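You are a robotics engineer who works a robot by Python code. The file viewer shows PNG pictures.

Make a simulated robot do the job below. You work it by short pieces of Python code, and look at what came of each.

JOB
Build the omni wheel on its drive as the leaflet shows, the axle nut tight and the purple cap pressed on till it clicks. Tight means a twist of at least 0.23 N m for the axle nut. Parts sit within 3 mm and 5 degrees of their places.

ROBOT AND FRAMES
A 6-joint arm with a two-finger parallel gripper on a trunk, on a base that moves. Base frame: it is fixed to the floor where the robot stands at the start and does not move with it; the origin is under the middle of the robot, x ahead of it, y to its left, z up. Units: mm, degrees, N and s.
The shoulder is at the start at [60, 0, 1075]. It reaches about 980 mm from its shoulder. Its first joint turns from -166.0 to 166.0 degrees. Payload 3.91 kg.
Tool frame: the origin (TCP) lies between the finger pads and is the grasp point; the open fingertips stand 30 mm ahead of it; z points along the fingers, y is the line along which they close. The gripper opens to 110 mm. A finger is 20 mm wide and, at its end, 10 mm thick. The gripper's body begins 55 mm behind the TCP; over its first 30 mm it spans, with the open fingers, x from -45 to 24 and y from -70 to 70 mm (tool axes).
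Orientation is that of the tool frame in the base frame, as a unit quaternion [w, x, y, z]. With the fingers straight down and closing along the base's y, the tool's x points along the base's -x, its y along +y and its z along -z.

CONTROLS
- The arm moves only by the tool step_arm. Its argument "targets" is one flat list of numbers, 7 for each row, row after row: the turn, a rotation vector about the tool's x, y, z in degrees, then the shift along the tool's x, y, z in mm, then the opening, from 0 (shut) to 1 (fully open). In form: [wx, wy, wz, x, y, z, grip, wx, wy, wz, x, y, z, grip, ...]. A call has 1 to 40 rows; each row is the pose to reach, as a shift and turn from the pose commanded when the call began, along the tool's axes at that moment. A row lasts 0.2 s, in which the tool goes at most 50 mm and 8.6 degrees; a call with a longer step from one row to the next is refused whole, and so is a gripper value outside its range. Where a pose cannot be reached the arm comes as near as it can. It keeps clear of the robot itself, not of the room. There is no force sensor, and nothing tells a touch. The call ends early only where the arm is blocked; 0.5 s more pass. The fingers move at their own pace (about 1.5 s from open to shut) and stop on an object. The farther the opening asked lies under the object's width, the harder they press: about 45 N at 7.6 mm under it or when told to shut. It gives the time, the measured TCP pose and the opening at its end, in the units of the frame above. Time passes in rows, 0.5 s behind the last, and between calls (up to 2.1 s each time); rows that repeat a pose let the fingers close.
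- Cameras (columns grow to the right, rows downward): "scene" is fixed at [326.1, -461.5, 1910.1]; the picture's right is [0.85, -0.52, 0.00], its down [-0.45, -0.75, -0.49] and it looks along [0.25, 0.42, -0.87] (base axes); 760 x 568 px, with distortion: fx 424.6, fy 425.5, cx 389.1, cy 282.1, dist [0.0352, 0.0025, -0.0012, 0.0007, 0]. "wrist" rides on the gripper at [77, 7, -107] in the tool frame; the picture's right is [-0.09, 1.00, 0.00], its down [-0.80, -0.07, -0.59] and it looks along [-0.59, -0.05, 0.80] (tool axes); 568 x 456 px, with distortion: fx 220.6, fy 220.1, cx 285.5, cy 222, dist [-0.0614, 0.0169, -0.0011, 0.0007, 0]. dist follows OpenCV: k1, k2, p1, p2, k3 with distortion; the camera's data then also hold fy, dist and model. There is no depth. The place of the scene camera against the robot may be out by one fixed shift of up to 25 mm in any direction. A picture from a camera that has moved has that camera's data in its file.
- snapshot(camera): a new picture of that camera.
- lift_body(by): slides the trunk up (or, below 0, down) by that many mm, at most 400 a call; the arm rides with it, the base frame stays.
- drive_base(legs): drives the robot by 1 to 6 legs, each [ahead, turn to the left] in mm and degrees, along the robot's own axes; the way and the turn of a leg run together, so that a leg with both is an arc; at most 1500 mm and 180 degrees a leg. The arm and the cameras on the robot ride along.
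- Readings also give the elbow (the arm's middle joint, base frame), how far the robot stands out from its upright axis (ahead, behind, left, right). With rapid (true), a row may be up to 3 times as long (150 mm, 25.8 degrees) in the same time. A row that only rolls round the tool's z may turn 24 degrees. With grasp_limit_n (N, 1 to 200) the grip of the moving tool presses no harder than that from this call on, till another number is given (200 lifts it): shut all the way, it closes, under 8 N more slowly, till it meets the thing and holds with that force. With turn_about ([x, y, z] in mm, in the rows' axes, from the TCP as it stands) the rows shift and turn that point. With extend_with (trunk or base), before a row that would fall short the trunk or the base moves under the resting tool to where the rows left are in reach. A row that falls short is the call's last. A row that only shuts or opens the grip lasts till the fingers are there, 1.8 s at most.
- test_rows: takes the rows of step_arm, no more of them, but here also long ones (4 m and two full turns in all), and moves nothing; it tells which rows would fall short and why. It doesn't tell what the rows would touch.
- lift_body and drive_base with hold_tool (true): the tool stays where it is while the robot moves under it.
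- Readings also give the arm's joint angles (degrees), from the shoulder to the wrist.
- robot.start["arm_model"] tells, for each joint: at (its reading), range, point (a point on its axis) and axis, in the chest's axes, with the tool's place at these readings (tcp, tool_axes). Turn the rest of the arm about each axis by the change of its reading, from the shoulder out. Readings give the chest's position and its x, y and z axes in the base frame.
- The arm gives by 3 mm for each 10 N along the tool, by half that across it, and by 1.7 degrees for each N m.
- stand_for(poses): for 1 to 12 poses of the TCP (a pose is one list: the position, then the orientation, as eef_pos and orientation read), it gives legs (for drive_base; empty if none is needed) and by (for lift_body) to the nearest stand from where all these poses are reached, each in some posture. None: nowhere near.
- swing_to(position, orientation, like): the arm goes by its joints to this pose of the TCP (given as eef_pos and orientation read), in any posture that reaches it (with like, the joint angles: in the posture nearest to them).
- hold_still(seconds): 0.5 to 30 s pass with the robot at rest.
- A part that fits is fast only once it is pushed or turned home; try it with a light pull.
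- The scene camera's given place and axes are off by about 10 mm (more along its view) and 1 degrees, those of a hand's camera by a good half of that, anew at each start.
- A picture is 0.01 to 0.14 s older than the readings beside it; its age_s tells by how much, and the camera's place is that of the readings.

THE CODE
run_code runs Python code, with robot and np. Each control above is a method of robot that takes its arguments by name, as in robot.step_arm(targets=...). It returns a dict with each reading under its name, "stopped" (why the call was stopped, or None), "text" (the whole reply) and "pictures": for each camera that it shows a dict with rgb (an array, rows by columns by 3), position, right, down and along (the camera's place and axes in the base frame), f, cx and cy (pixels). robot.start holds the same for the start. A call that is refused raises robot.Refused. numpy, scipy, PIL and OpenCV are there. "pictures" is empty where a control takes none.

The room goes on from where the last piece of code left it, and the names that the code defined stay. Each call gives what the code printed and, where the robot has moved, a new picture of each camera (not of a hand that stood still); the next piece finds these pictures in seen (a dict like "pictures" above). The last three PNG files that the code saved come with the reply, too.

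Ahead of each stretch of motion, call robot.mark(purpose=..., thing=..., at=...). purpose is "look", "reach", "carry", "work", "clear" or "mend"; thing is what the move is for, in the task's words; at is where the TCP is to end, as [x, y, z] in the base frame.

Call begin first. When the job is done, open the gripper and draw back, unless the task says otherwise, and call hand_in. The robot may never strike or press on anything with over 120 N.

Request:
begin()

```text
The code runs in /workdir/runs/start0.
clock: 0.0
eef_pos: [351.3, 250.8, 1193.3]
orientation: [0.0, 0.0, 1.0, 0.0]
opening: 110.0
joint angles: [-40.8, -2.3, 0.0, 110.2, 0.0, 72.2, 40.8]
elbow: [76.8, 15.5, 1476.6]
trunk travel left (down, up): [-500.0, 110.0]
robot x, y, heading: [1.5, 2.9, -0.1]
stands out: [406.0, 260.0, 322.0, 263.0]
chest position: [0.1, 0.4, 1075.4]
chest axes: [[1.0, 0.0, 0.0], [0.0, 1.0, 0.0], [0.0, 0.0, 1.0]]
at 0 s; pictures: scene, wrist
```

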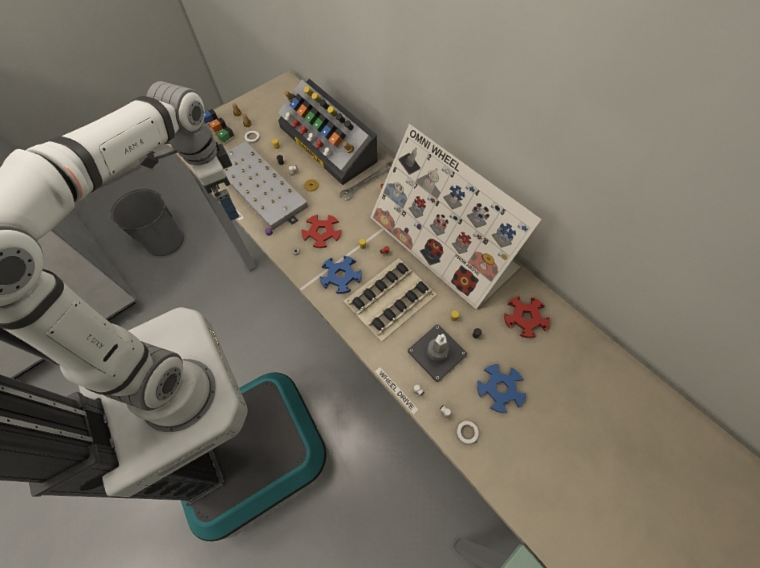

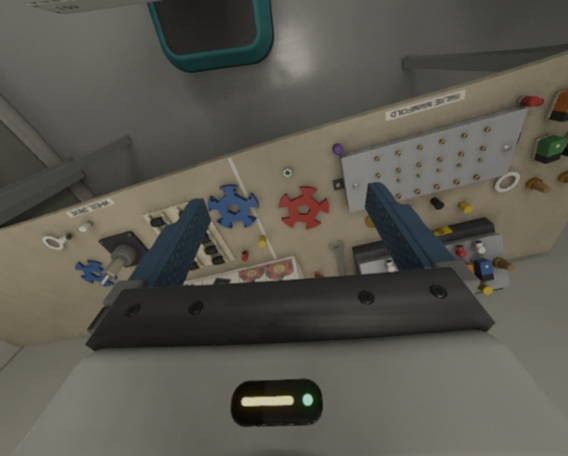

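```python
import cv2, numpy as np
from PIL import Image
print(robot.start.keys())
for k,v in robot.start.items():
    if k!='pictures': print(k,v)
for c,p in robot.start['pictures'].items():
    print(c,{k:v for k,v in p.items() if k!='rgb'}, p['rgb'].shape)
def crop(img,box,s,name):
    x0,y0,x1,y1=box
    im=cv2.resize(img[y0:y1,x0:x1],None,fx=s,fy=s,interpolation=cv2.INTER_CUBIC)
    Image.fromarray(im).save(name)
sc=robot.start['pictures']['scene']['rgb']
crop(sc,(360,115,550,315),6,'a.png')
crop(sc,(250,190,570,460),4,'b.png')
crop(robot.start['pictures']['wrist']['rgb'],(20,110,420,310),3.5,'c.png')
```

```text
dict_keys(['stopped', 'text', 'clock', 'eef_pos', 'orientation', 'opening', 'joint angles', 'elbow', 'trunk travel left (down, up)', 'robot x, y, heading', 'stands out', 'chest position', 'chest axes', 'pictures', 'arm_model'])
stopped None
text clock: 0.0
eef_pos: [351.3, 250.8, 1193.3]
orientation: [0.0, 0.0, 1.0, 0.0]
opening: 110.0
joint angles: [-40.8, -2.3, 0.0, 110.2, 0.0, 72.2, 40.8]
elbow: [76.8, 15.5, 1476.6]
trunk travel left (down, up): [-500.0, 110.0]
robot x, y, heading: [1.5, 2.9, -0.1]
stands out: [406.0, 260.0, 322.0, 263.0]
chest position: [0.1, 0.4, 1075.4]
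chest axes: [[1.0, 0.0, 0.0], [0.0, 1.0, 0.0], [0.0, 0.0, 1.0]]
clock 0.0
eef_pos [351.3, 250.8, 1193.3]
orientation [0.0, 0.0, 1.0, 0.0]
opening 110.0
joint angles [-40.8, -2.3, 0.0, 110.2, 0.0, 72.2, 40.8]
elbow [76.8, 15.5, 1476.6]
trunk travel left (down, up) [-500.0, 110.0]
robot x, y, heading [1.5, 2.9, -0.1]
stands out [406.0, 260.0, 322.0, 263.0]
chest position [0.1, 0.4, 1075.4]
chest axes [[1.0, 0.0, 0.0], [0.0, 1.0, 0.0], [0.0, 0.0, 1.0]]
arm_model {'at': [-40.81, -2.34, 0.0, 110.16, 0.0, 72.18, 40.81], 'range': [[-164.0, 164.0], [-84.0, 118.0], [0.0, 0.0], [2.0, 147.0], [-164.0, 164.0], [-115.0, 115.0], [-172.0, 172.0]], 'point': [[60.0, 0.0, -159.8], [60.0, 0.0, 0.2], [56.3, -3.3, 120.1], [76.2, 13.9, 401.4], [170.2, 95.2, 401.1], [351.5, 251.7, 324.1], [351.5, 251.7, 254.1]], 'axis': [[0.0, 0.0, -1.0], [-0.6536, 0.7568, 0.0], [0.0, 0.0, 0.0], [-0.6536, 0.7568, 0.0], [0.7205, 0.6222, -0.306], [-0.6536, 0.7568, 0.0], [0.0001, 0.0001, -1.0]], 'slides': [False, False, False, False, False, False, False], 'tcp': [351.6, 251.7, 119.1], 'tool_axes': [[-1.0, -0.0001, -0.0001], [-0.0001, 1.0, 0.0001], [0.0001, 0.0001, -1.0]]}
scene {'position': array([ 326.1, -461.5, 1910.1]), 'right': array([ 0.8541, -0.5201,  0.    ]), 'down': array([-0.4537, -0.7451, -0.4889]), 'along': array([ 0.2543,  0.4176, -0.8723]), 'f': 424.6, 'cx': 389.1, 'cy': 282.1, 'fy': 425.5, 'dist': array([ 0.0352,  0.0025, -0.0012,  0.0007,  0.    ]), 'model': 'radial', 'age_s': 0.046} (568, 760, 3)
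wrist {'position': array([ 273.8,  259.7, 1299.6]), 'right': array([0.0879, 0.9961, 0.001 ]), 'down': array([ 0.801 , -0.0713,  0.5944]), 'along': array([ 0.5922, -0.0515, -0.8041]), 'f': 220.6, 'cx': 285.5, 'cy': 222.0, 'fy': 220.1, 'dist': array([-0.0614,  0.0169, -0.0011,  0.0007,  0.    ]), 'model': 'radial', 'age_s': 0.048} (456, 568, 3)
at 0 s; pictures: a.png, b.png, c.png
```

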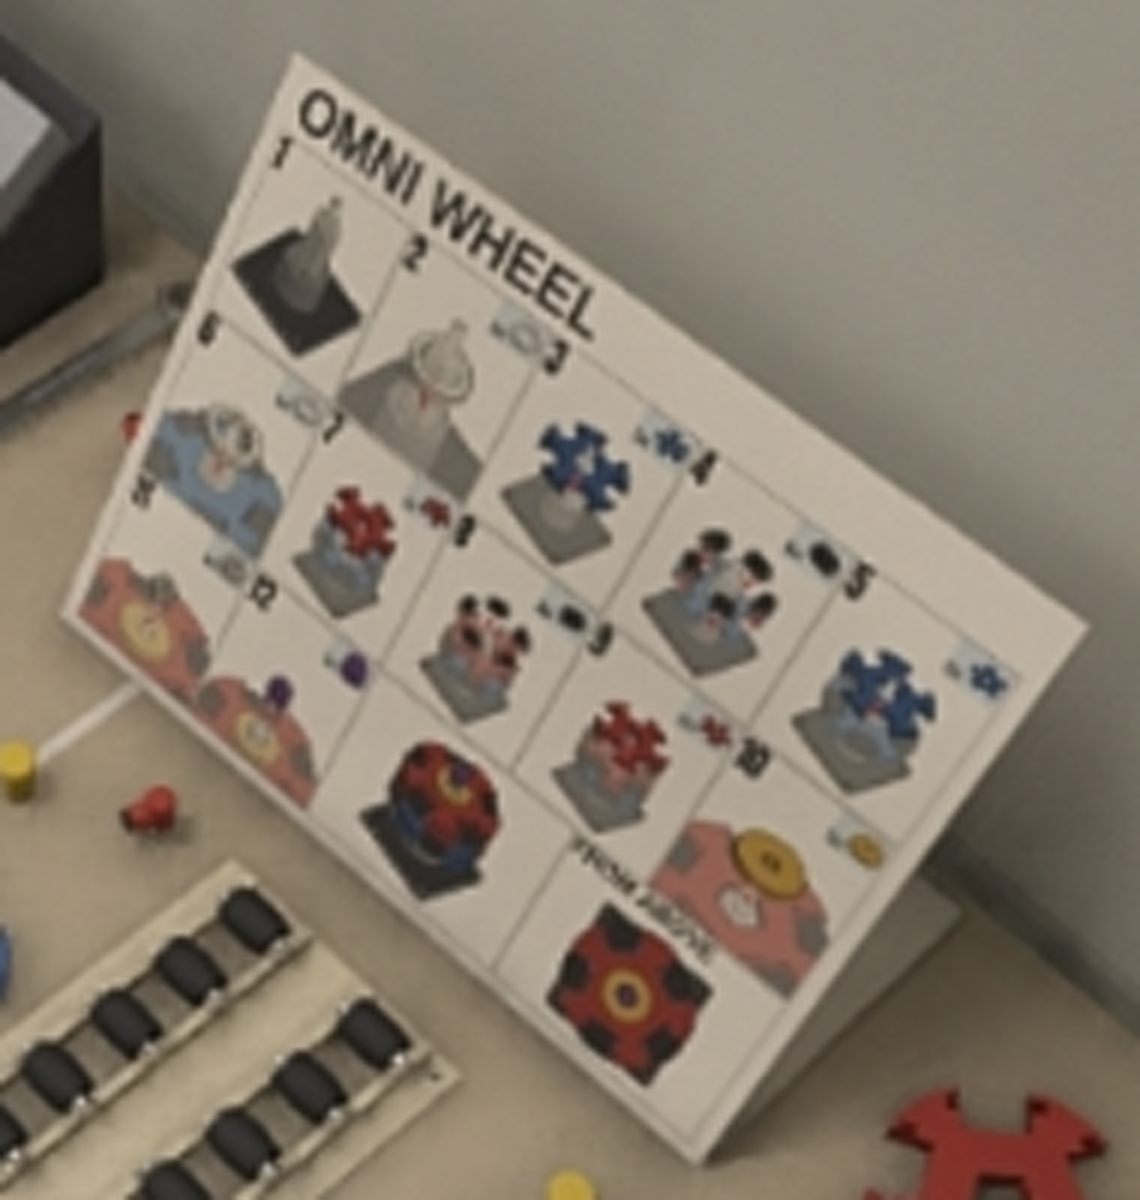

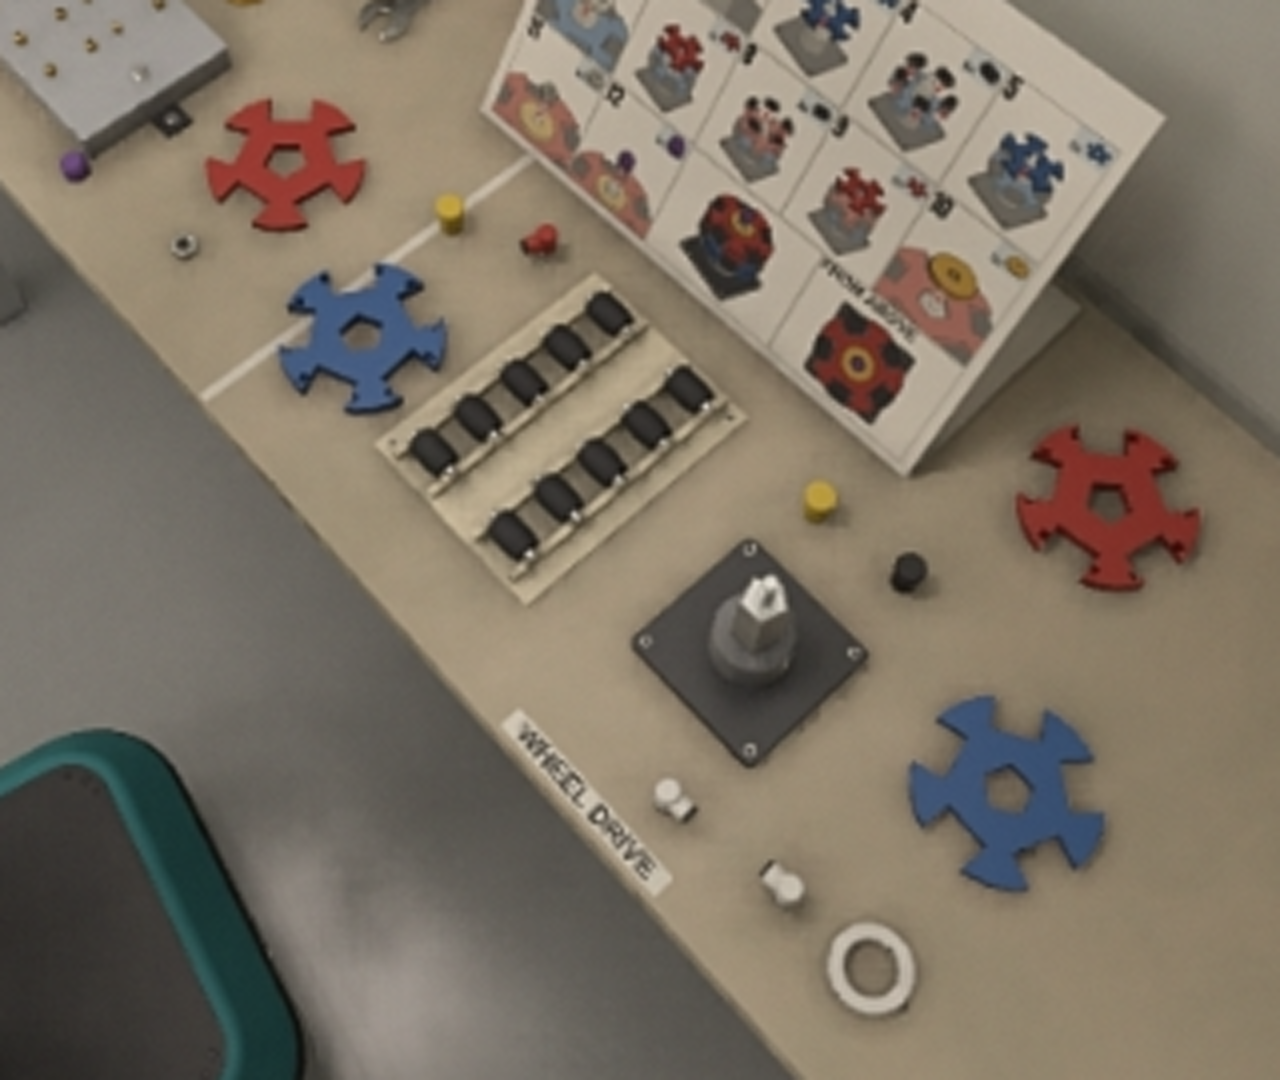

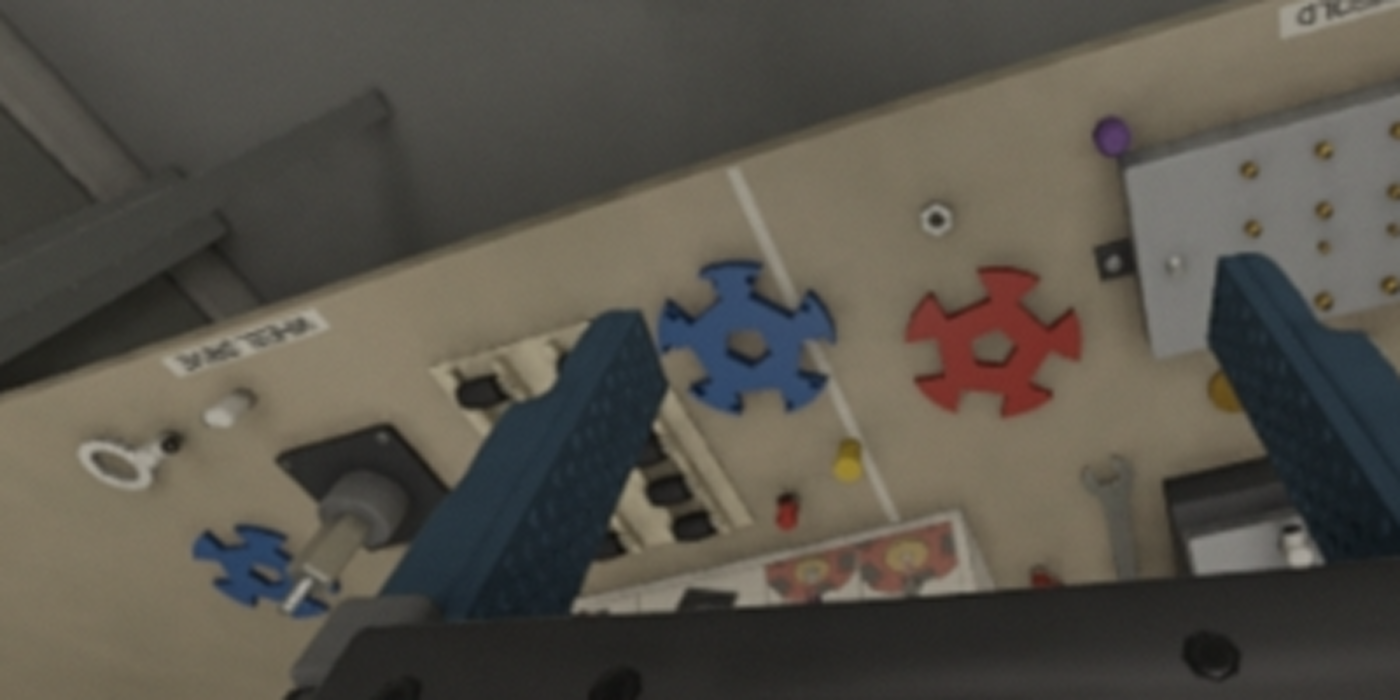

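```python
from scipy.spatial.transform import Rotation as Rot
from scipy.optimize import least_squares
np.set_printoptions(precision=2,suppress=True,linewidth=160)
def K_of(p): return np.array([[p['f'],0,p['cx']],[0,p['fy'],p['cy']],[0,0,1.]])
def Rc(p):
    M=np.array([p['right'],p['down'],p['along']],float).T
    u,s,vt=np.linalg.svd(M); return u@vt
def ray(p,uv):
    uv=np.asarray(uv,float).reshape(-1,1,2)
    n=cv2.undistortPointsIter(uv,K_of(p),np.asarray(p['dist'],float),None,None,(3,50,1e-9)).reshape(-1,2)
    d=np.c_[n,np.ones(len(n))]@Rc(p).T
    return d/np.linalg.norm(d,axis=1)[:,None]
def onz(p,uv,z):
    d=ray(p,uv); o=np.asarray(p['position'],float)
    r=o+d*((z-o[2])/d[:,2])[:,None]
    return r[0] if np.ndim(uv)==1 else r
def proj(p,X):
    X=np.asarray(X,float); one=X.ndim==1
    Xc=(X.reshape(-1,3)-np.asarray(p['position']))@Rc(p)
    x=Xc[:,0]/Xc[:,2]; y=Xc[:,1]/Xc[:,2]
    k1,k2,p1,p2,k3=p['dist']; r2=x*x+y*y
    f=1+k1*r2+k2*r2*r2+k3*r2**3
    u=(x*f+2*p1*x*y+p2*(r2+2*x*x))*p['f']+p['cx']
    v=(y*f+p1*(r2+2*y*y)+2*p2*x*y)*p['fy']+p['cy']
    r=np.c_[u,v]
    return r[0] if one else r
def tri(obs):
    A=np.zeros((3,3));b=np.zeros(3)
    for p,uv in obs:
        d=ray(p,uv)[0];M=np.eye(3)-np.outer(d,d);A+=M;b+=M@np.asarray(p['position'])
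    X=np.linalg.solve(A,b)
    return X,[np.round(proj(p,X)-uv,1) for p,uv in obs]
def avg(cam,n=8):
    ps=[robot.snapshot(camera=cam)['pictures'][cam] for i in range(n)]
    p=dict(ps[-1]); p['rgb']=np.mean([q['rgb'].astype(np.float32) for q in ps],axis=0)
    return p
S0=avg('scene',12); W0=avg('wrist',12)
print(np.abs(S0['rgb']-sc).mean())
def u8(a): return np.clip(a,0,255).astype(np.uint8)
def crop(img,box,s,name,gain=1.0):
    x0,y0,x1,y1=box
    im=cv2.resize(img[y0:y1,x0:x1].astype(np.float32),None,fx=s,fy=s,interpolation=cv2.INTER_CUBIC)
    Image.fromarray(u8(im*gain)).save(name)
def bs(x,y): return np.array([250+(x+.5)/4-.5,190+(y+.5)/4-.5])
def cw(x,y): return np.array([20+(x+.5)/3.5-.5,110+(y+.5)/3.5-.5])
for n,a,b in [('nut',bs(184,244),cw(936,218)),('cap',bs(75,166),cw(1112,135)),('red cover',bs(287,160),cw(995,345)),('blue seat',bs(362,333),cw(748,343)),('line end',bs(204,397),cw(734,170)),('stud',bs(768,594),cw(292,606)),('ring',bs(871,967),cw(116,463)),('tray c',bs(375,443),cw(590,320)),('tray c2',bs(527,603),cw(431,369))]:
    print(n,tri([(S0,a),(W0,b)]))
# leaflet rectified
src=np.array([[295,52],[1088,627],[700,1165],[62,612]],float)/6+[360,115]-0.42
H=cv2.getPerspectiveTransform(np.float32([[0,0],[1500,0],[1500,1100],[0,1100]]),np.float32(src))
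im=cv2.warpPerspective(S0['rgb'],H,(1500,1100),flags=cv2.INTER_LANCZOS4|cv2.WARP_INVERSE_MAP)
Image.fromarray(u8(im*1.25)).save('a.png')
crop(S0['rgb'],(190,90,400,270),6,'b.png',1.2)
```

```text
0.6520679
nut (array([447.44, 247.52, 900.33]), [array([ 0.1, -0.2]), array([-0.1, -0.3])])
cap (array([406.88, 340.78, 910.83]), [array([-0.1,  0.2]), array([0.2, 0.4])])
red cover (array([542.19, 278.42, 892.51]), [array([-0.3,  0.8]), array([0.6, 0.9])])
blue seat (array([523.01, 122.51, 892.2 ]), [array([ 0.3, -0.4]), array([-0.3, -0.6])])
line end (array([410.88, 137.88, 886.9 ]), [array([ 1.1, -1.2]), array([-1. , -2.2])])
stud (array([ 633.13, -203.52,  983.73]), [array([ 2.2, -4. ]), array([-2.8, -3.8])])
ring (array([ 585.17, -397.18,  878.63]), [array([ 2.5, -3.4]), array([-2.6, -3. ])])
tray c (array([488.72,  35.81, 906.2 ]), [array([ 0.5, -0.7]), array([-0.5, -1. ])])
tray c2 (array([ 525.83, -102.46,  880.18]), [array([ 1.5, -2. ]), array([-1.5, -2.4])])
at 0 s; pictures: a.png, b.png
```

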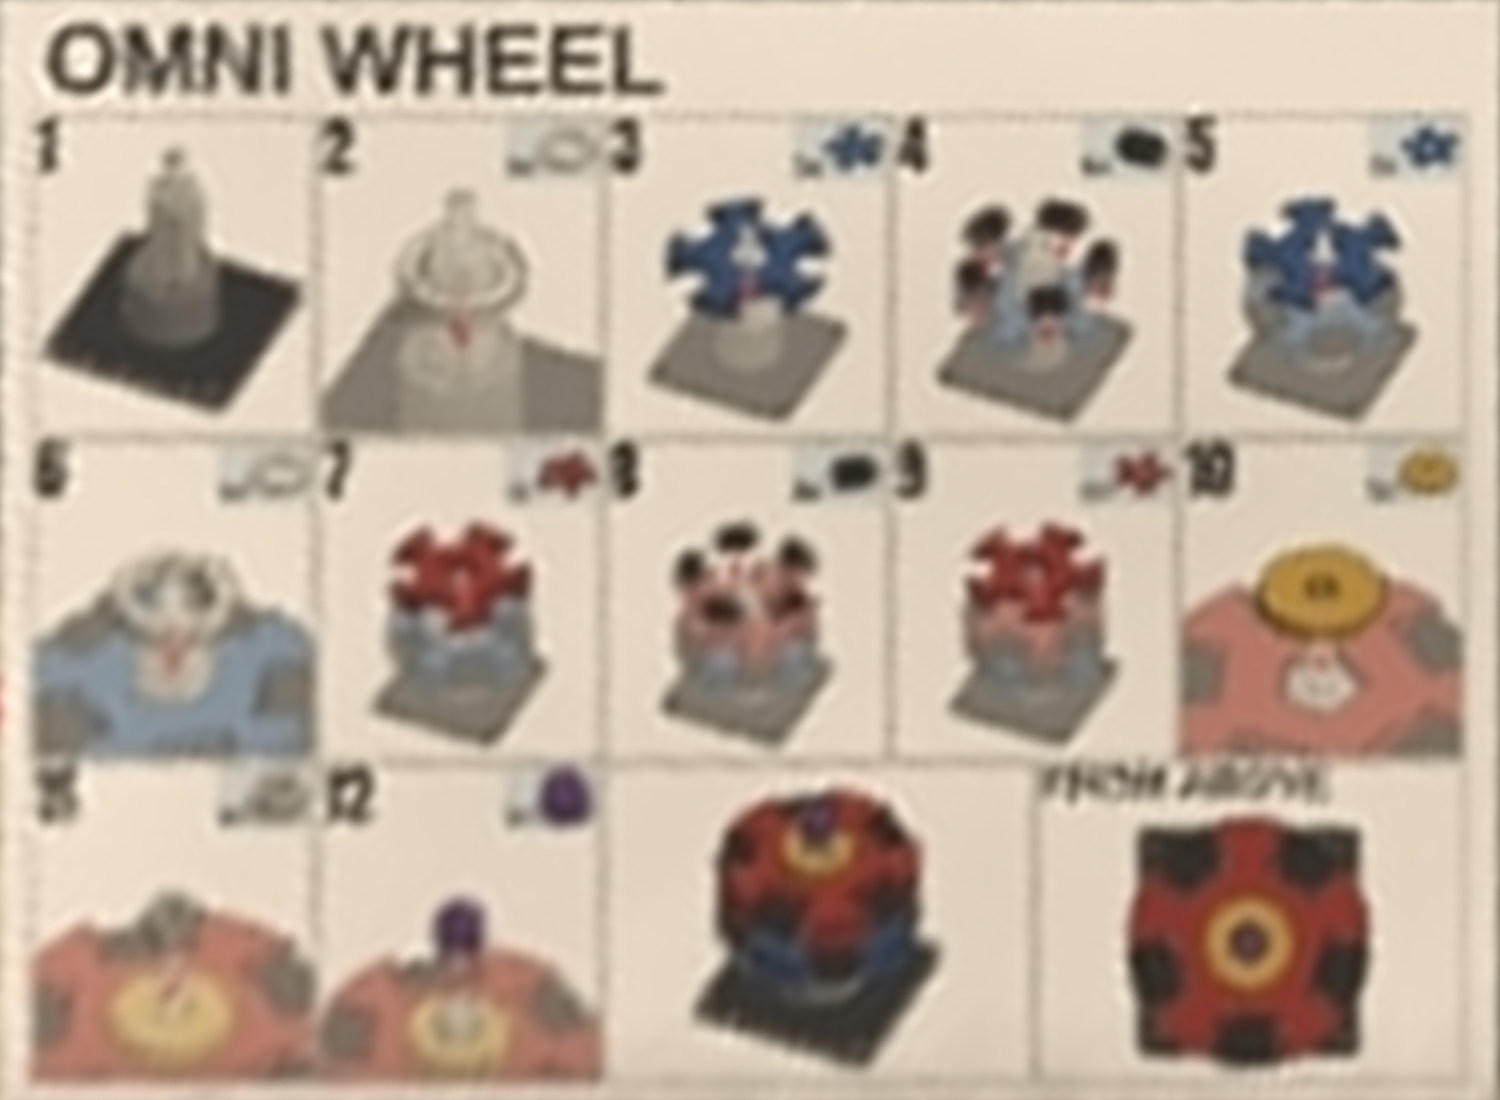

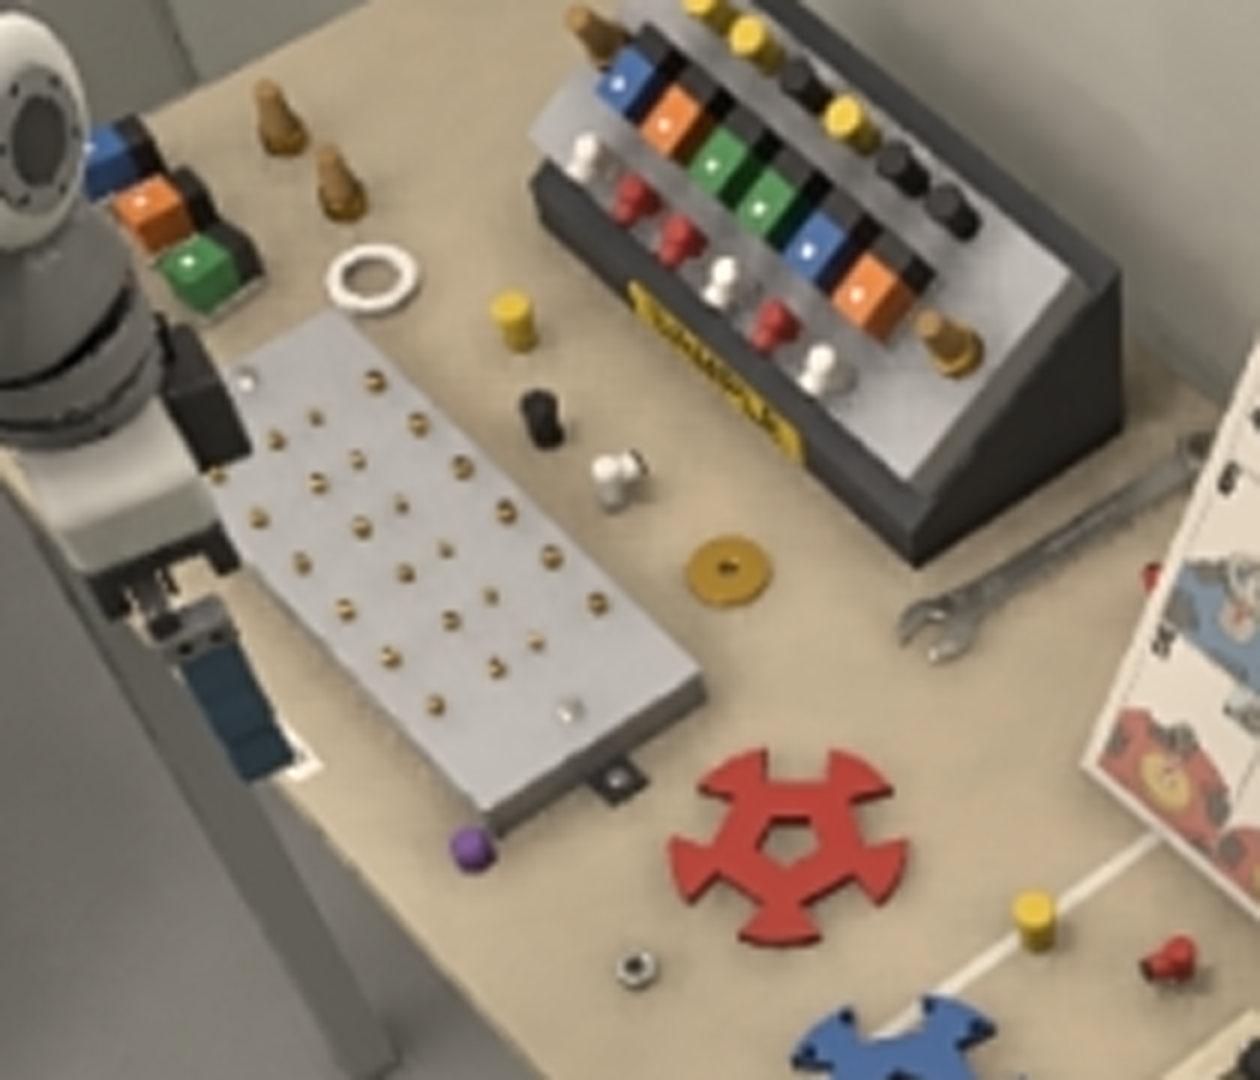

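```python
def ortho(p,cx,cy,hw,hh,z,s,name=None,gain=1.2,grid=None,ret=False):
    # image up=+x, image right=-y
    W=int(2*hw*s);Hh=int(2*hh*s)
    u,v=np.meshgrid(np.arange(W),np.arange(Hh))
    X=np.stack([cx+hh-(v+.5)/s,cy+hw-(u+.5)/s,np.full(u.shape,z,float)],-1).reshape(-1,3)
    uv=proj(p,X).reshape(Hh,W,2).astype(np.float32)
    im=cv2.remap(p['rgb'].astype(np.float32),uv[...,0],uv[...,1],cv2.INTER_CUBIC)
    im=np.ascontiguousarray(u8(im*gain))
    if grid:
        for x in np.arange(np.ceil((cx-hh)/grid)*grid,cx+hh,grid):
            r=int((cx+hh-x)*s); cv2.line(im,(0,r),(12,r),(0,255,0),1); cv2.putText(im,'%d'%x,(14,r+4),0,.4,(0,255,0),1)
            for y in np.arange(np.ceil((cy-hw)/grid)*grid,cy+hw,grid):
                cv2.circle(im,(int((cy+hw-y)*s),r),1,(0,255,0),-1)
        for y in np.arange(np.ceil((cy-hw)/grid)*grid,cy+hw,grid):
            c=int((cy+hw-y)*s); cv2.line(im,(c,0),(c,12),(0,255,0),1); cv2.putText(im,'%d'%y,(c-12,24),0,.4,(0,255,0),1)
    if name: Image.fromarray(im).save(name)
    if ret or not name: return im
ortho(S0,600,150,700,330,888,1.1,'a.png',grid=100)
ortho(S0,650,-130,350,220,890,2.2,'b.png',grid=50)
print(onz(S0,[252.,136],892),onz(S0,[311.,185],890))
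```

```text
[520.81 746.75 892.  ] [595.2  452.96 890.  ]
at 0 s; pictures: a.png, b.png
```

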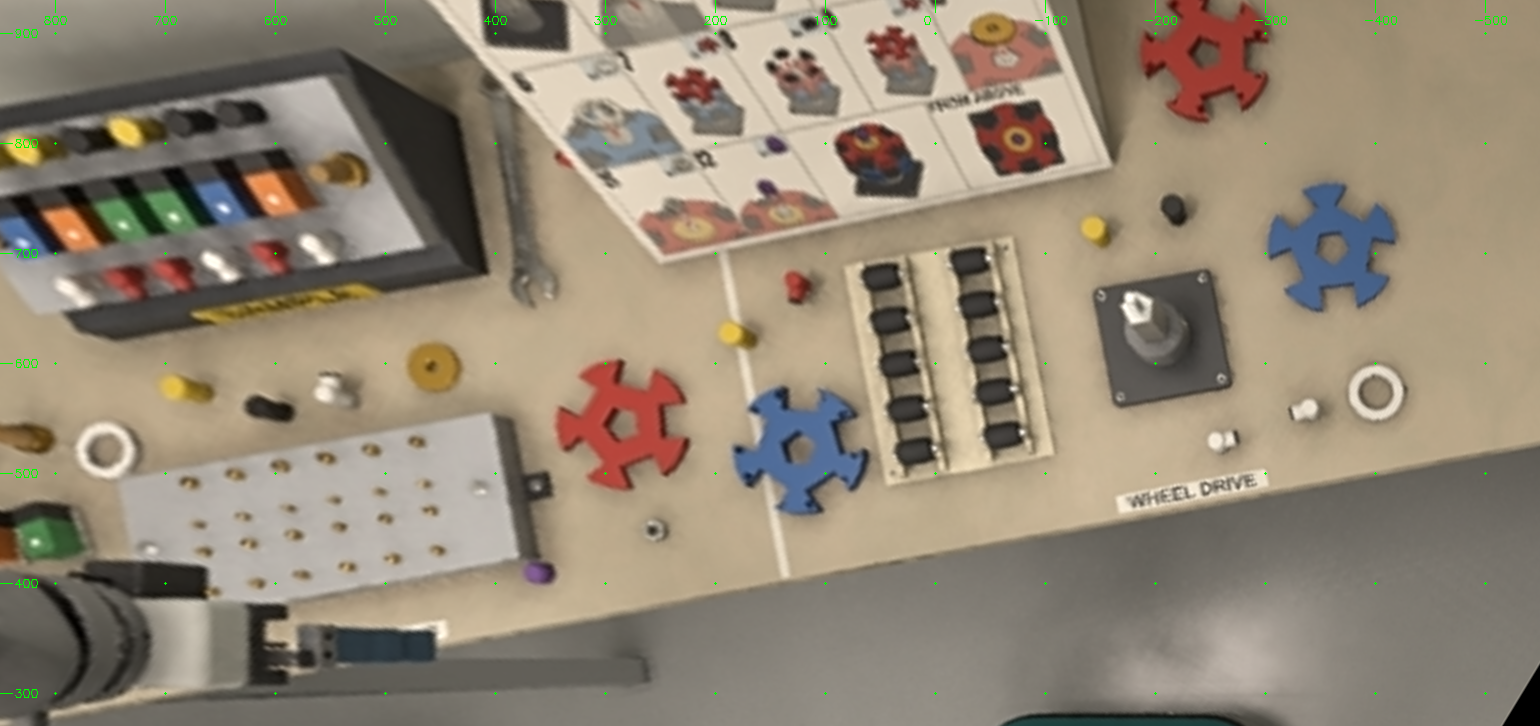

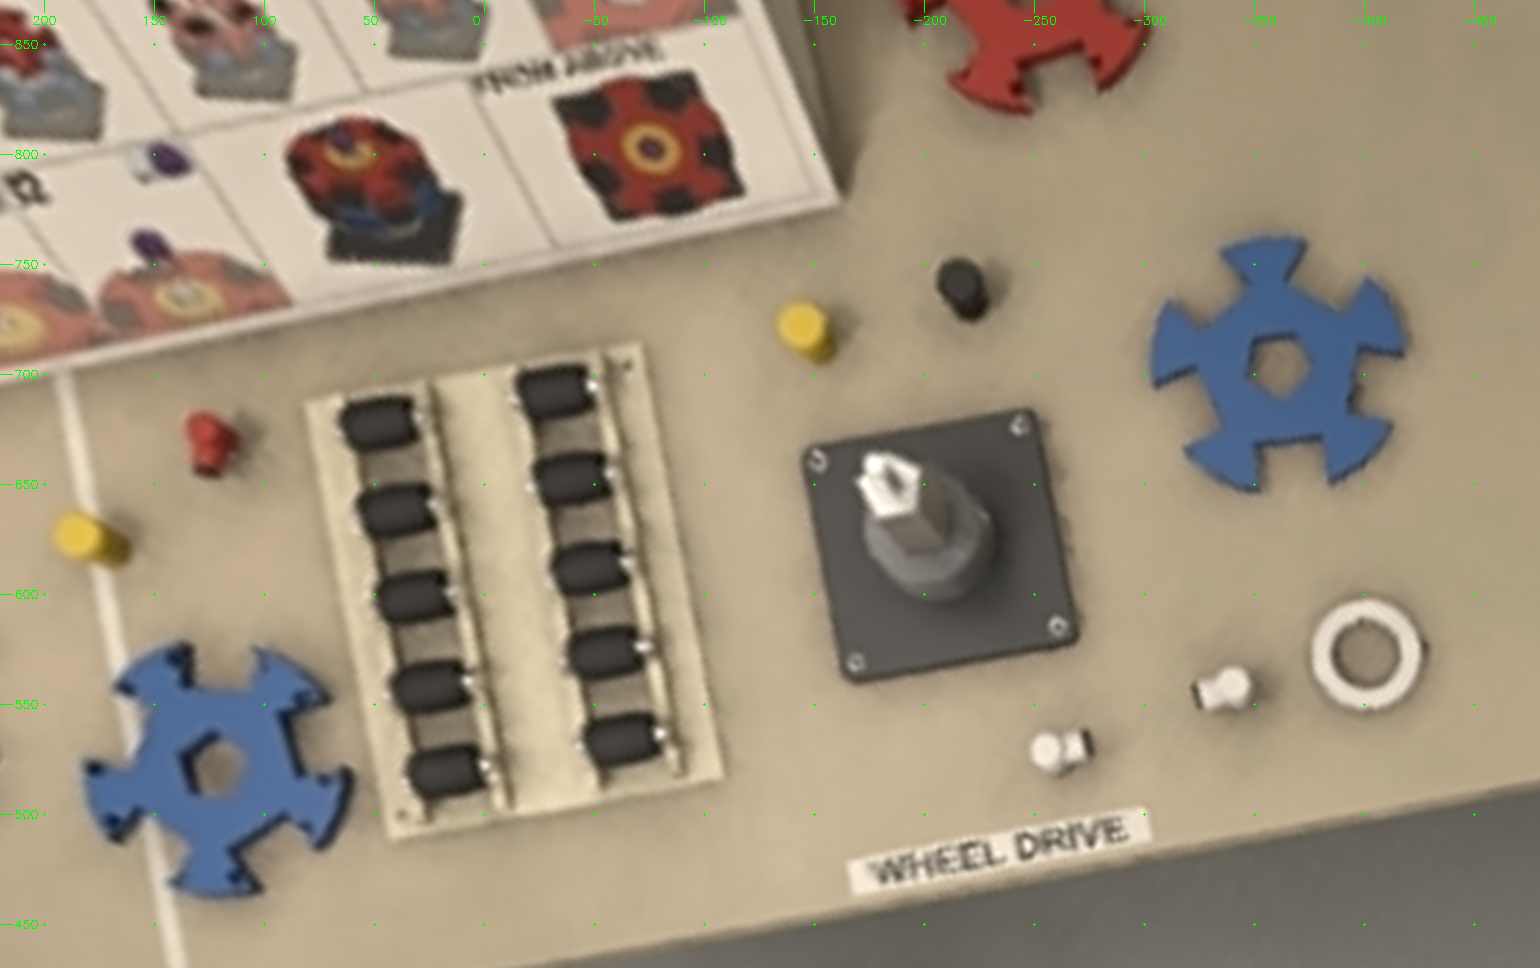

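```python
def Rdown(yaw):  # yaw 0: tool x = -base x (camera on robot side), positive = ccw seen from above
    return Rot.from_euler('z',yaw,degrees=True)*Rot.from_quat([0,1,0,0])
def qw(R): q=R.as_quat(); return [float(q[3]),float(q[0]),float(q[1]),float(q[2])]
def Rq(q): return Rot.from_quat([q[1],q[2],q[3],q[0]])
pts={'ring1':(572,-401),'bseat':(520,120),'rollfar':(692,-32),'bcov':(703,-362),'ring2':(520,750),'rseat':(885,-245),'rcov':(542,278),'wash':(595,453),'nut':(447,247),'cap':(407,341),'drive':(622,-205)}
poses=[[x,y,920]+qw(Rdown(0)) for x,y in pts.values()]+[[885,-245,1050]+qw(Rdown(0))]
print(robot.stand_for(poses=poses))
for n,uv,z in [('box',[198,308],905),('box',[246,410],905),('box',[240,430],905),('base',[283,374],250),('base',[326,460],250),('base',[200,540],250)]:
    print(n,onz(S0,np.array(uv,float),z))
print(proj(S0,[60,0,915]),proj(S0,[60,0,1075]),proj(S0,[351.3,250.8,1163.3]))
print(tri([(S0,[283,374]),(W0,[268,55])]),tri([(S0,[324,462]),(W0,[175,68])]))
crop(S0['rgb'],(0,180,380,568),3,'a.png',1.4)
crop(W0['rgb'],(0,0,568,300),2.5,'b.png',1.4)
```

```text
{'stopped': None, 'text': 'legs: None\nby: None', 'legs': None, 'by': None, 'pictures': {}}
box [153.05 212.62 905.  ]
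box [160.68 -97.27 905.  ]
box [ 132.75 -131.67  905.  ]
base [230.46 195.05 250.  ]
base [ 232.36 -176.6   250.  ]
base [-230.43 -174.46  250.  ]
[187.55 395.84] [154.13 375.27] [233.14 202.7 ]
(array([235.21, 195.18, 250.17]), [array([ 1.1, -0.7]), array([-0.2, -1.5])]) (array([ 233.87, -179.19,  255.45]), [array([ 2.5, -1.8]), array([-1.1, -3. ])])
at 0 s; pictures: scene, wrist, a.png, b.png
```

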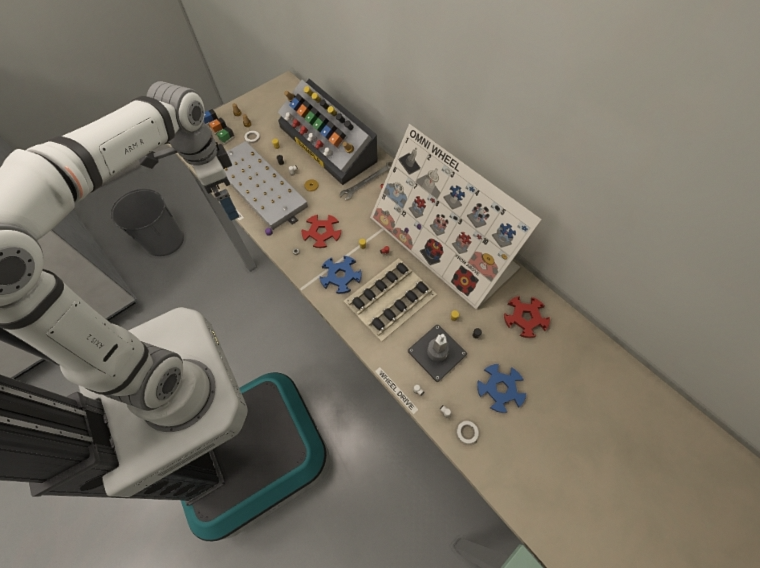

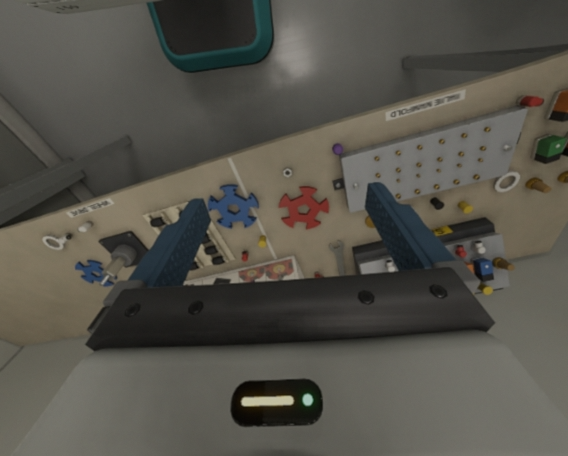

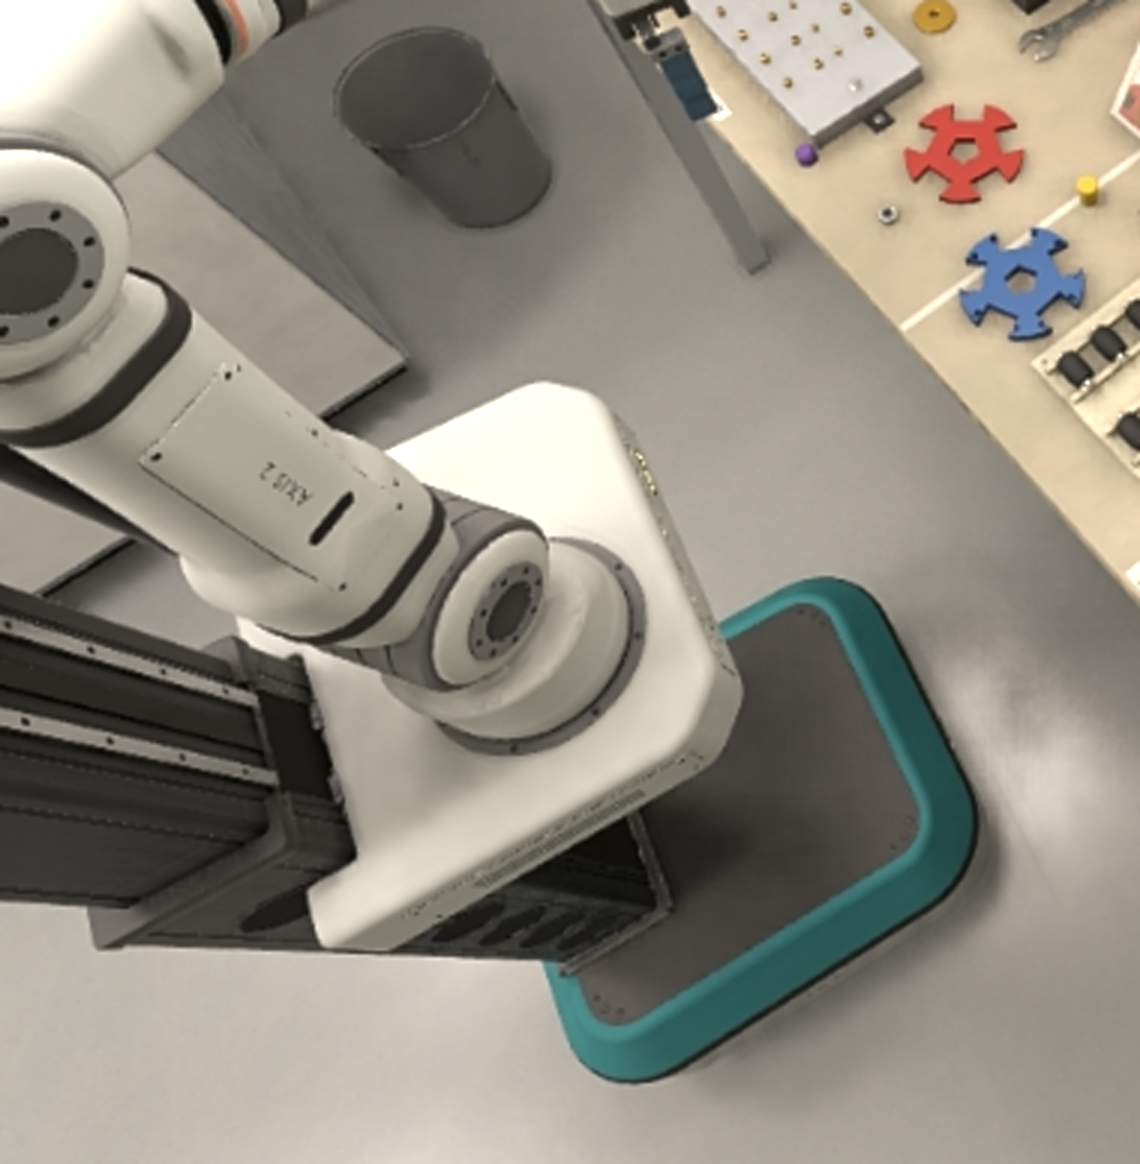

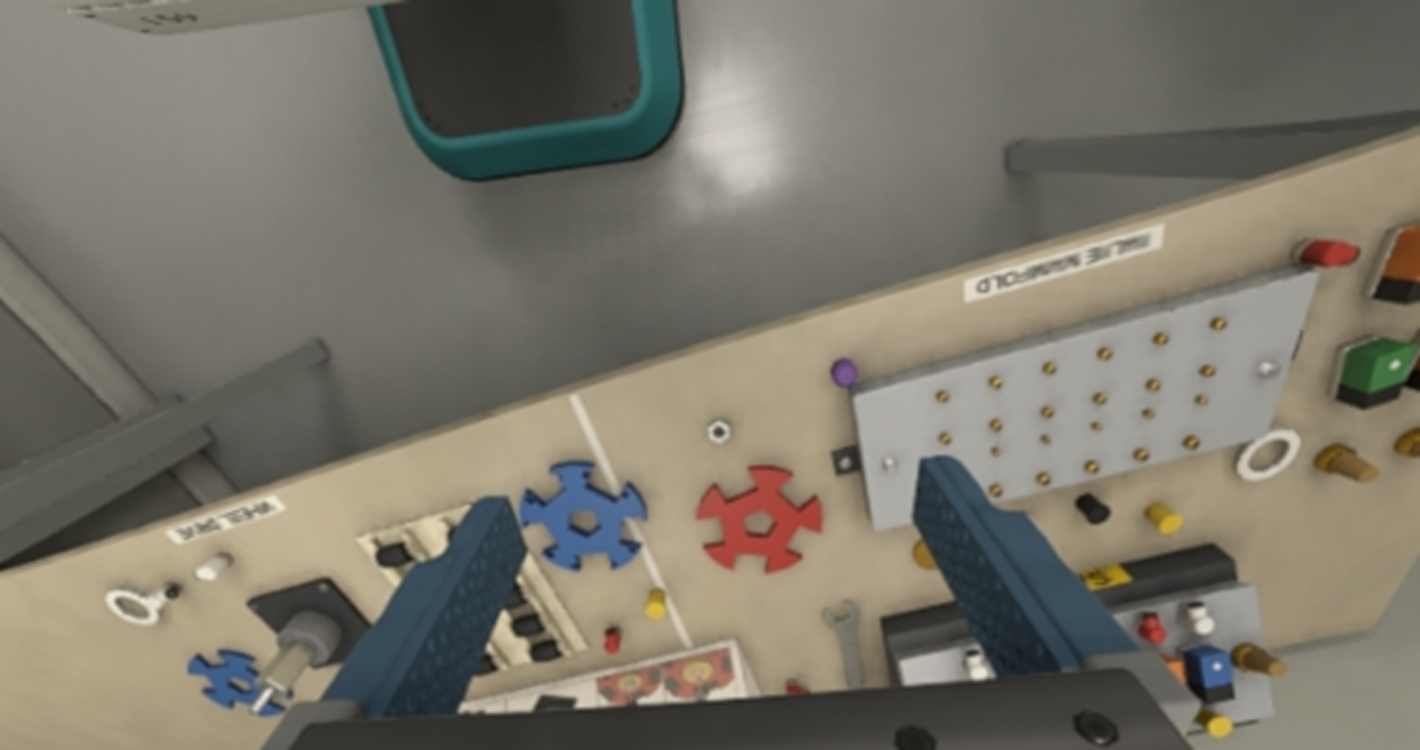

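```python
def bb(x,y): return np.array([190+(x+.5)/6-.5,90+(y+.5)/6-.5])
def w25(x,y): return np.array([(x+.5)/2.5-.5,(y+.5)/2.5-.5])
cor=[('nut',bs(184,244),cw(936,218),8),('red cover',bs(287,160),cw(995,345),4),('blue seat',bs(362,333),cw(748,343),5),('line end',bs(204,397),cw(734,170),0),('ring',bs(871,967),cw(116,463),4),('tray c2',bs(527,603),cw(431,369),3),('ring2',bb(372,278),w25(1268,454),4),('bcov',bs(1008,794),cw(262,572),4),('leaf',bs(483,108),cw(960,510),0)]
def perturb(p,rv,dt):
    q=dict(p);R=Rot.from_rotvec(np.radians(rv)).as_matrix()@Rc(p)
    q['right'],q['down'],q['along']=R.T;q['position']=np.asarray(p['position'])+dt;return q
def res(x):
    s=perturb(S0,x[:3],x[3:6]);w=perturb(W0,x[6:9],x[9:12]);r=[]
    for n,a,b,h in cor:
        X=onz(s,a,x[12]+h); r+=list((proj(w,X)-b)/0.7)
    r+=list((proj(s,[60,0,915])-[183,395])/8)
    return np.r_[r,x[:3]/0.7,x[3:6]/12,x[6:9]/0.4,x[9:12]/3.5]
o=least_squares(res,np.r_[np.zeros(12),888]);x=o.x;print(x,o.fun)
S0c=perturb(S0,x[:3],x[3:6]);zt=x[12]
for n,a,b,h in cor: print(n,onz(S0c,a,zt+h))
print('rseat',onz(S0c,bs(1108,503),zt+6),'drive',onz(S0c,bs(749,649),zt+5))
for sub in (['ring1','bseat','rollfar','bcov','drive'],['ring2','drive'],['rseat','drive','rollfar','nut','cap','wash','rcov'],['rseat','ring2']):
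    print(sub,robot.stand_for(poses=[[*pts[k],920]+qw(Rdown(0)) for k in sub])['text'])
```

```text
[ -0.84   0.22   0.43  18.89   0.86  -3.34   0.38   0.37  -0.44  -1.81   0.28   0.5  858.51] [-0.6   0.6  -0.44  1.38  1.74 -0.1  -1.11 -0.52  0.01 -0.45 -0.78 -0.33 -0.07  0.11 -0.16 -0.27  1.83 -0.87 -0.53 -0.42 -1.19  0.32  0.62  1.57  0.07 -0.28
  0.96  0.91 -1.09 -0.52  0.08  0.14]
nut [458.68 247.54 866.51]
red cover [556.62 278.67 862.51]
blue seat [535.24 118.03 863.51]
line end [418.17 131.57 858.51]
ring [ 592.75 -412.01  862.51]
tray c2 [ 533.69 -114.74  861.51]
ring2 [526.95 744.21 862.51]
bcov [ 724.75 -372.93  862.51]
leaf [707.81 248.43 858.51]
rseat [ 902.31 -253.19  864.51] drive [ 639.85 -215.1   863.51]
['ring1', 'bseat', 'rollfar', 'bcov', 'drive'] legs: [[150.0, 0.0]]
by: 0.0
['ring2', 'drive'] legs: [[0.0, 56.3], [270.4, 0.0], [0.0, -56.3]]
by: 0.0
['rseat', 'drive', 'rollfar', 'nut', 'cap', 'wash', 'rcov'] legs: [[0.0, -18.4], [237.2, 0.0], [0.0, 18.4]]
by: 100.0
['rseat', 'ring2'] legs: [[0.0, 21.8], [403.9, 0.0], [0.0, -21.8]]
by: 100.0
at 0 s; pictures: scene, wrist
```

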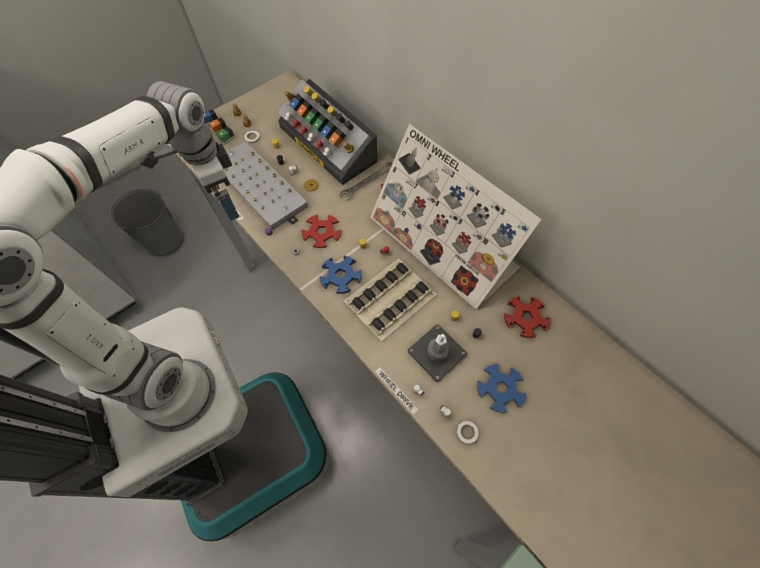

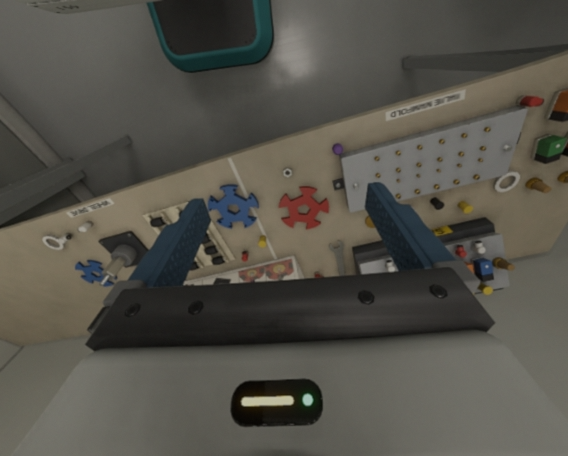

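```python
state={'P':np.array(robot.start['eef_pos'],float),'R':Rq(robot.start['orientation']),'g':1.0}
def row(P,R,g,P0=None,R0=None):
    P0=state['P'] if P0 is None else P0; R0=state['R'] if R0 is None else R0
    return [float(v) for v in np.r_[np.degrees((R0.inv()*R).as_rotvec()),R0.inv().apply(np.asarray(P,float)-P0),g]]
for d,z in [(700,895),(740,895),(760,895),(770,895),(740,980),(760,980),(300,895),(280,895),(260,895),(280,1000)]:
    r=robot.test_rows(targets=row([60+d,100,1100],Rdown(0),1)*0+row([60+d,0,z],Rdown(0),1))
    print(d,z,r['text'][:400].replace('\n',' | '))
```

```text
700 895 every row is in reach
740 895 every row is in reach
760 895 every row is in reach
770 895 every row is in reach
740 980 every row is in reach
760 980 every row is in reach
300 895 every row is in reach
280 895 would fall short: row 1 (row 1: joint 3 at its end (1 is at the shoulder); short by 60.0 mm and 0.0 degrees; the last pose is in reach with the trunk moved by -100.0 mm; with extend_with the robot looks for a place from which the rows are in reach)
260 895 would fall short: row 1 (row 1: joint 3 at its end (1 is at the shoulder); short by 98.0 mm and 0.0 degrees; the last pose is in reach with the trunk moved by -150.0 mm; with extend_with the robot looks for a place from which the rows are in reach)
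280 1000 every row is in reach
at 0 s; pictures: scene, wrist
```

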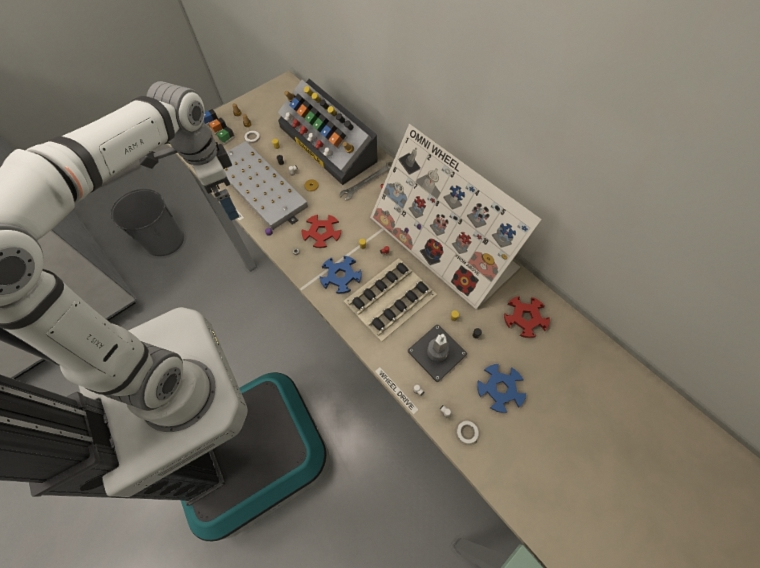

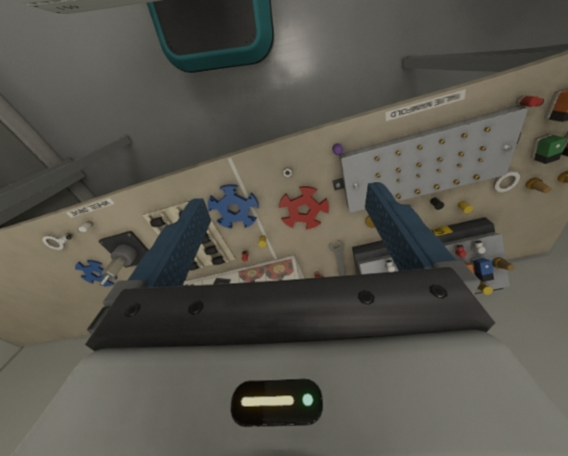

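```python
W0['eef']=(np.array(robot.start['eef_pos'],float),Rq(robot.start['orientation']))
robot.mark(purpose='reach',thing='stand at the table for the omni wheel parts',at=[382,414,1193])
r=robot.drive_base(legs=[[176,25]])
print(r['text'])
def sync(r):
    state['P']=np.array(r['eef_pos'],float);state['R']=Rq(r['orientation'])
sync(r)
views={'W0':W0}
def look(name,n=6):
    rs=[robot.snapshot(camera='wrist') for i in range(n)]
    p=dict(rs[-1]['pictures']['wrist']); p['rgb']=np.mean([q['pictures']['wrist']['rgb'].astype(np.float32) for q in rs],axis=0)
    if 'eef_pos' in rs[-1]: p['eef']=(np.array(rs[-1]['eef_pos'],float),Rq(rs[-1]['orientation']))
    views[name]=p; return p
print(robot.snapshot(camera='wrist')['text'])
W1=look('W1'); print({k:v for k,v in W1.items() if k!='rgb'})
```

```text
clock: 2.3
eef_pos: [380.4, 403.1, 1193.8]
orientation: [0.0, -0.22, 0.976, 0.0]
opening: 110.0
joint angles: [-40.8, -2.4, 0.0, 110.2, 0.0, 72.1, 40.8]
elbow: [233.6, 70.6, 1475.2]
trunk travel left (down, up): [-500.0, 110.0]
robot x, y, heading: [176.0, 25.6, 25.2]
stands out: [406.0, 260.0, 322.0, 263.0]
chest position: [171.9, 25.3, 1075.5]
chest axes: [[0.9031, 0.4294, 0.0001], [-0.4294, 0.9031, -0.0001], [-0.0002, 0.0, 1.0]]
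taken
{'position': array([ 307.9,  376.5, 1299.9]), 'right': array([-0.35,  0.94,  0.  ]), 'down': array([0.75, 0.28, 0.6 ]), 'along': array([ 0.56,  0.21, -0.8 ]), 'f': 220.6, 'cx': 285.5, 'cy': 222.0, 'fy': 220.1, 'dist': array([-0.06,  0.02, -0.  ,  0.  ,  0.  ]), 'model': 'radial', 'age_s': 0.035}
at 2 s; pictures: scene, wrist
```

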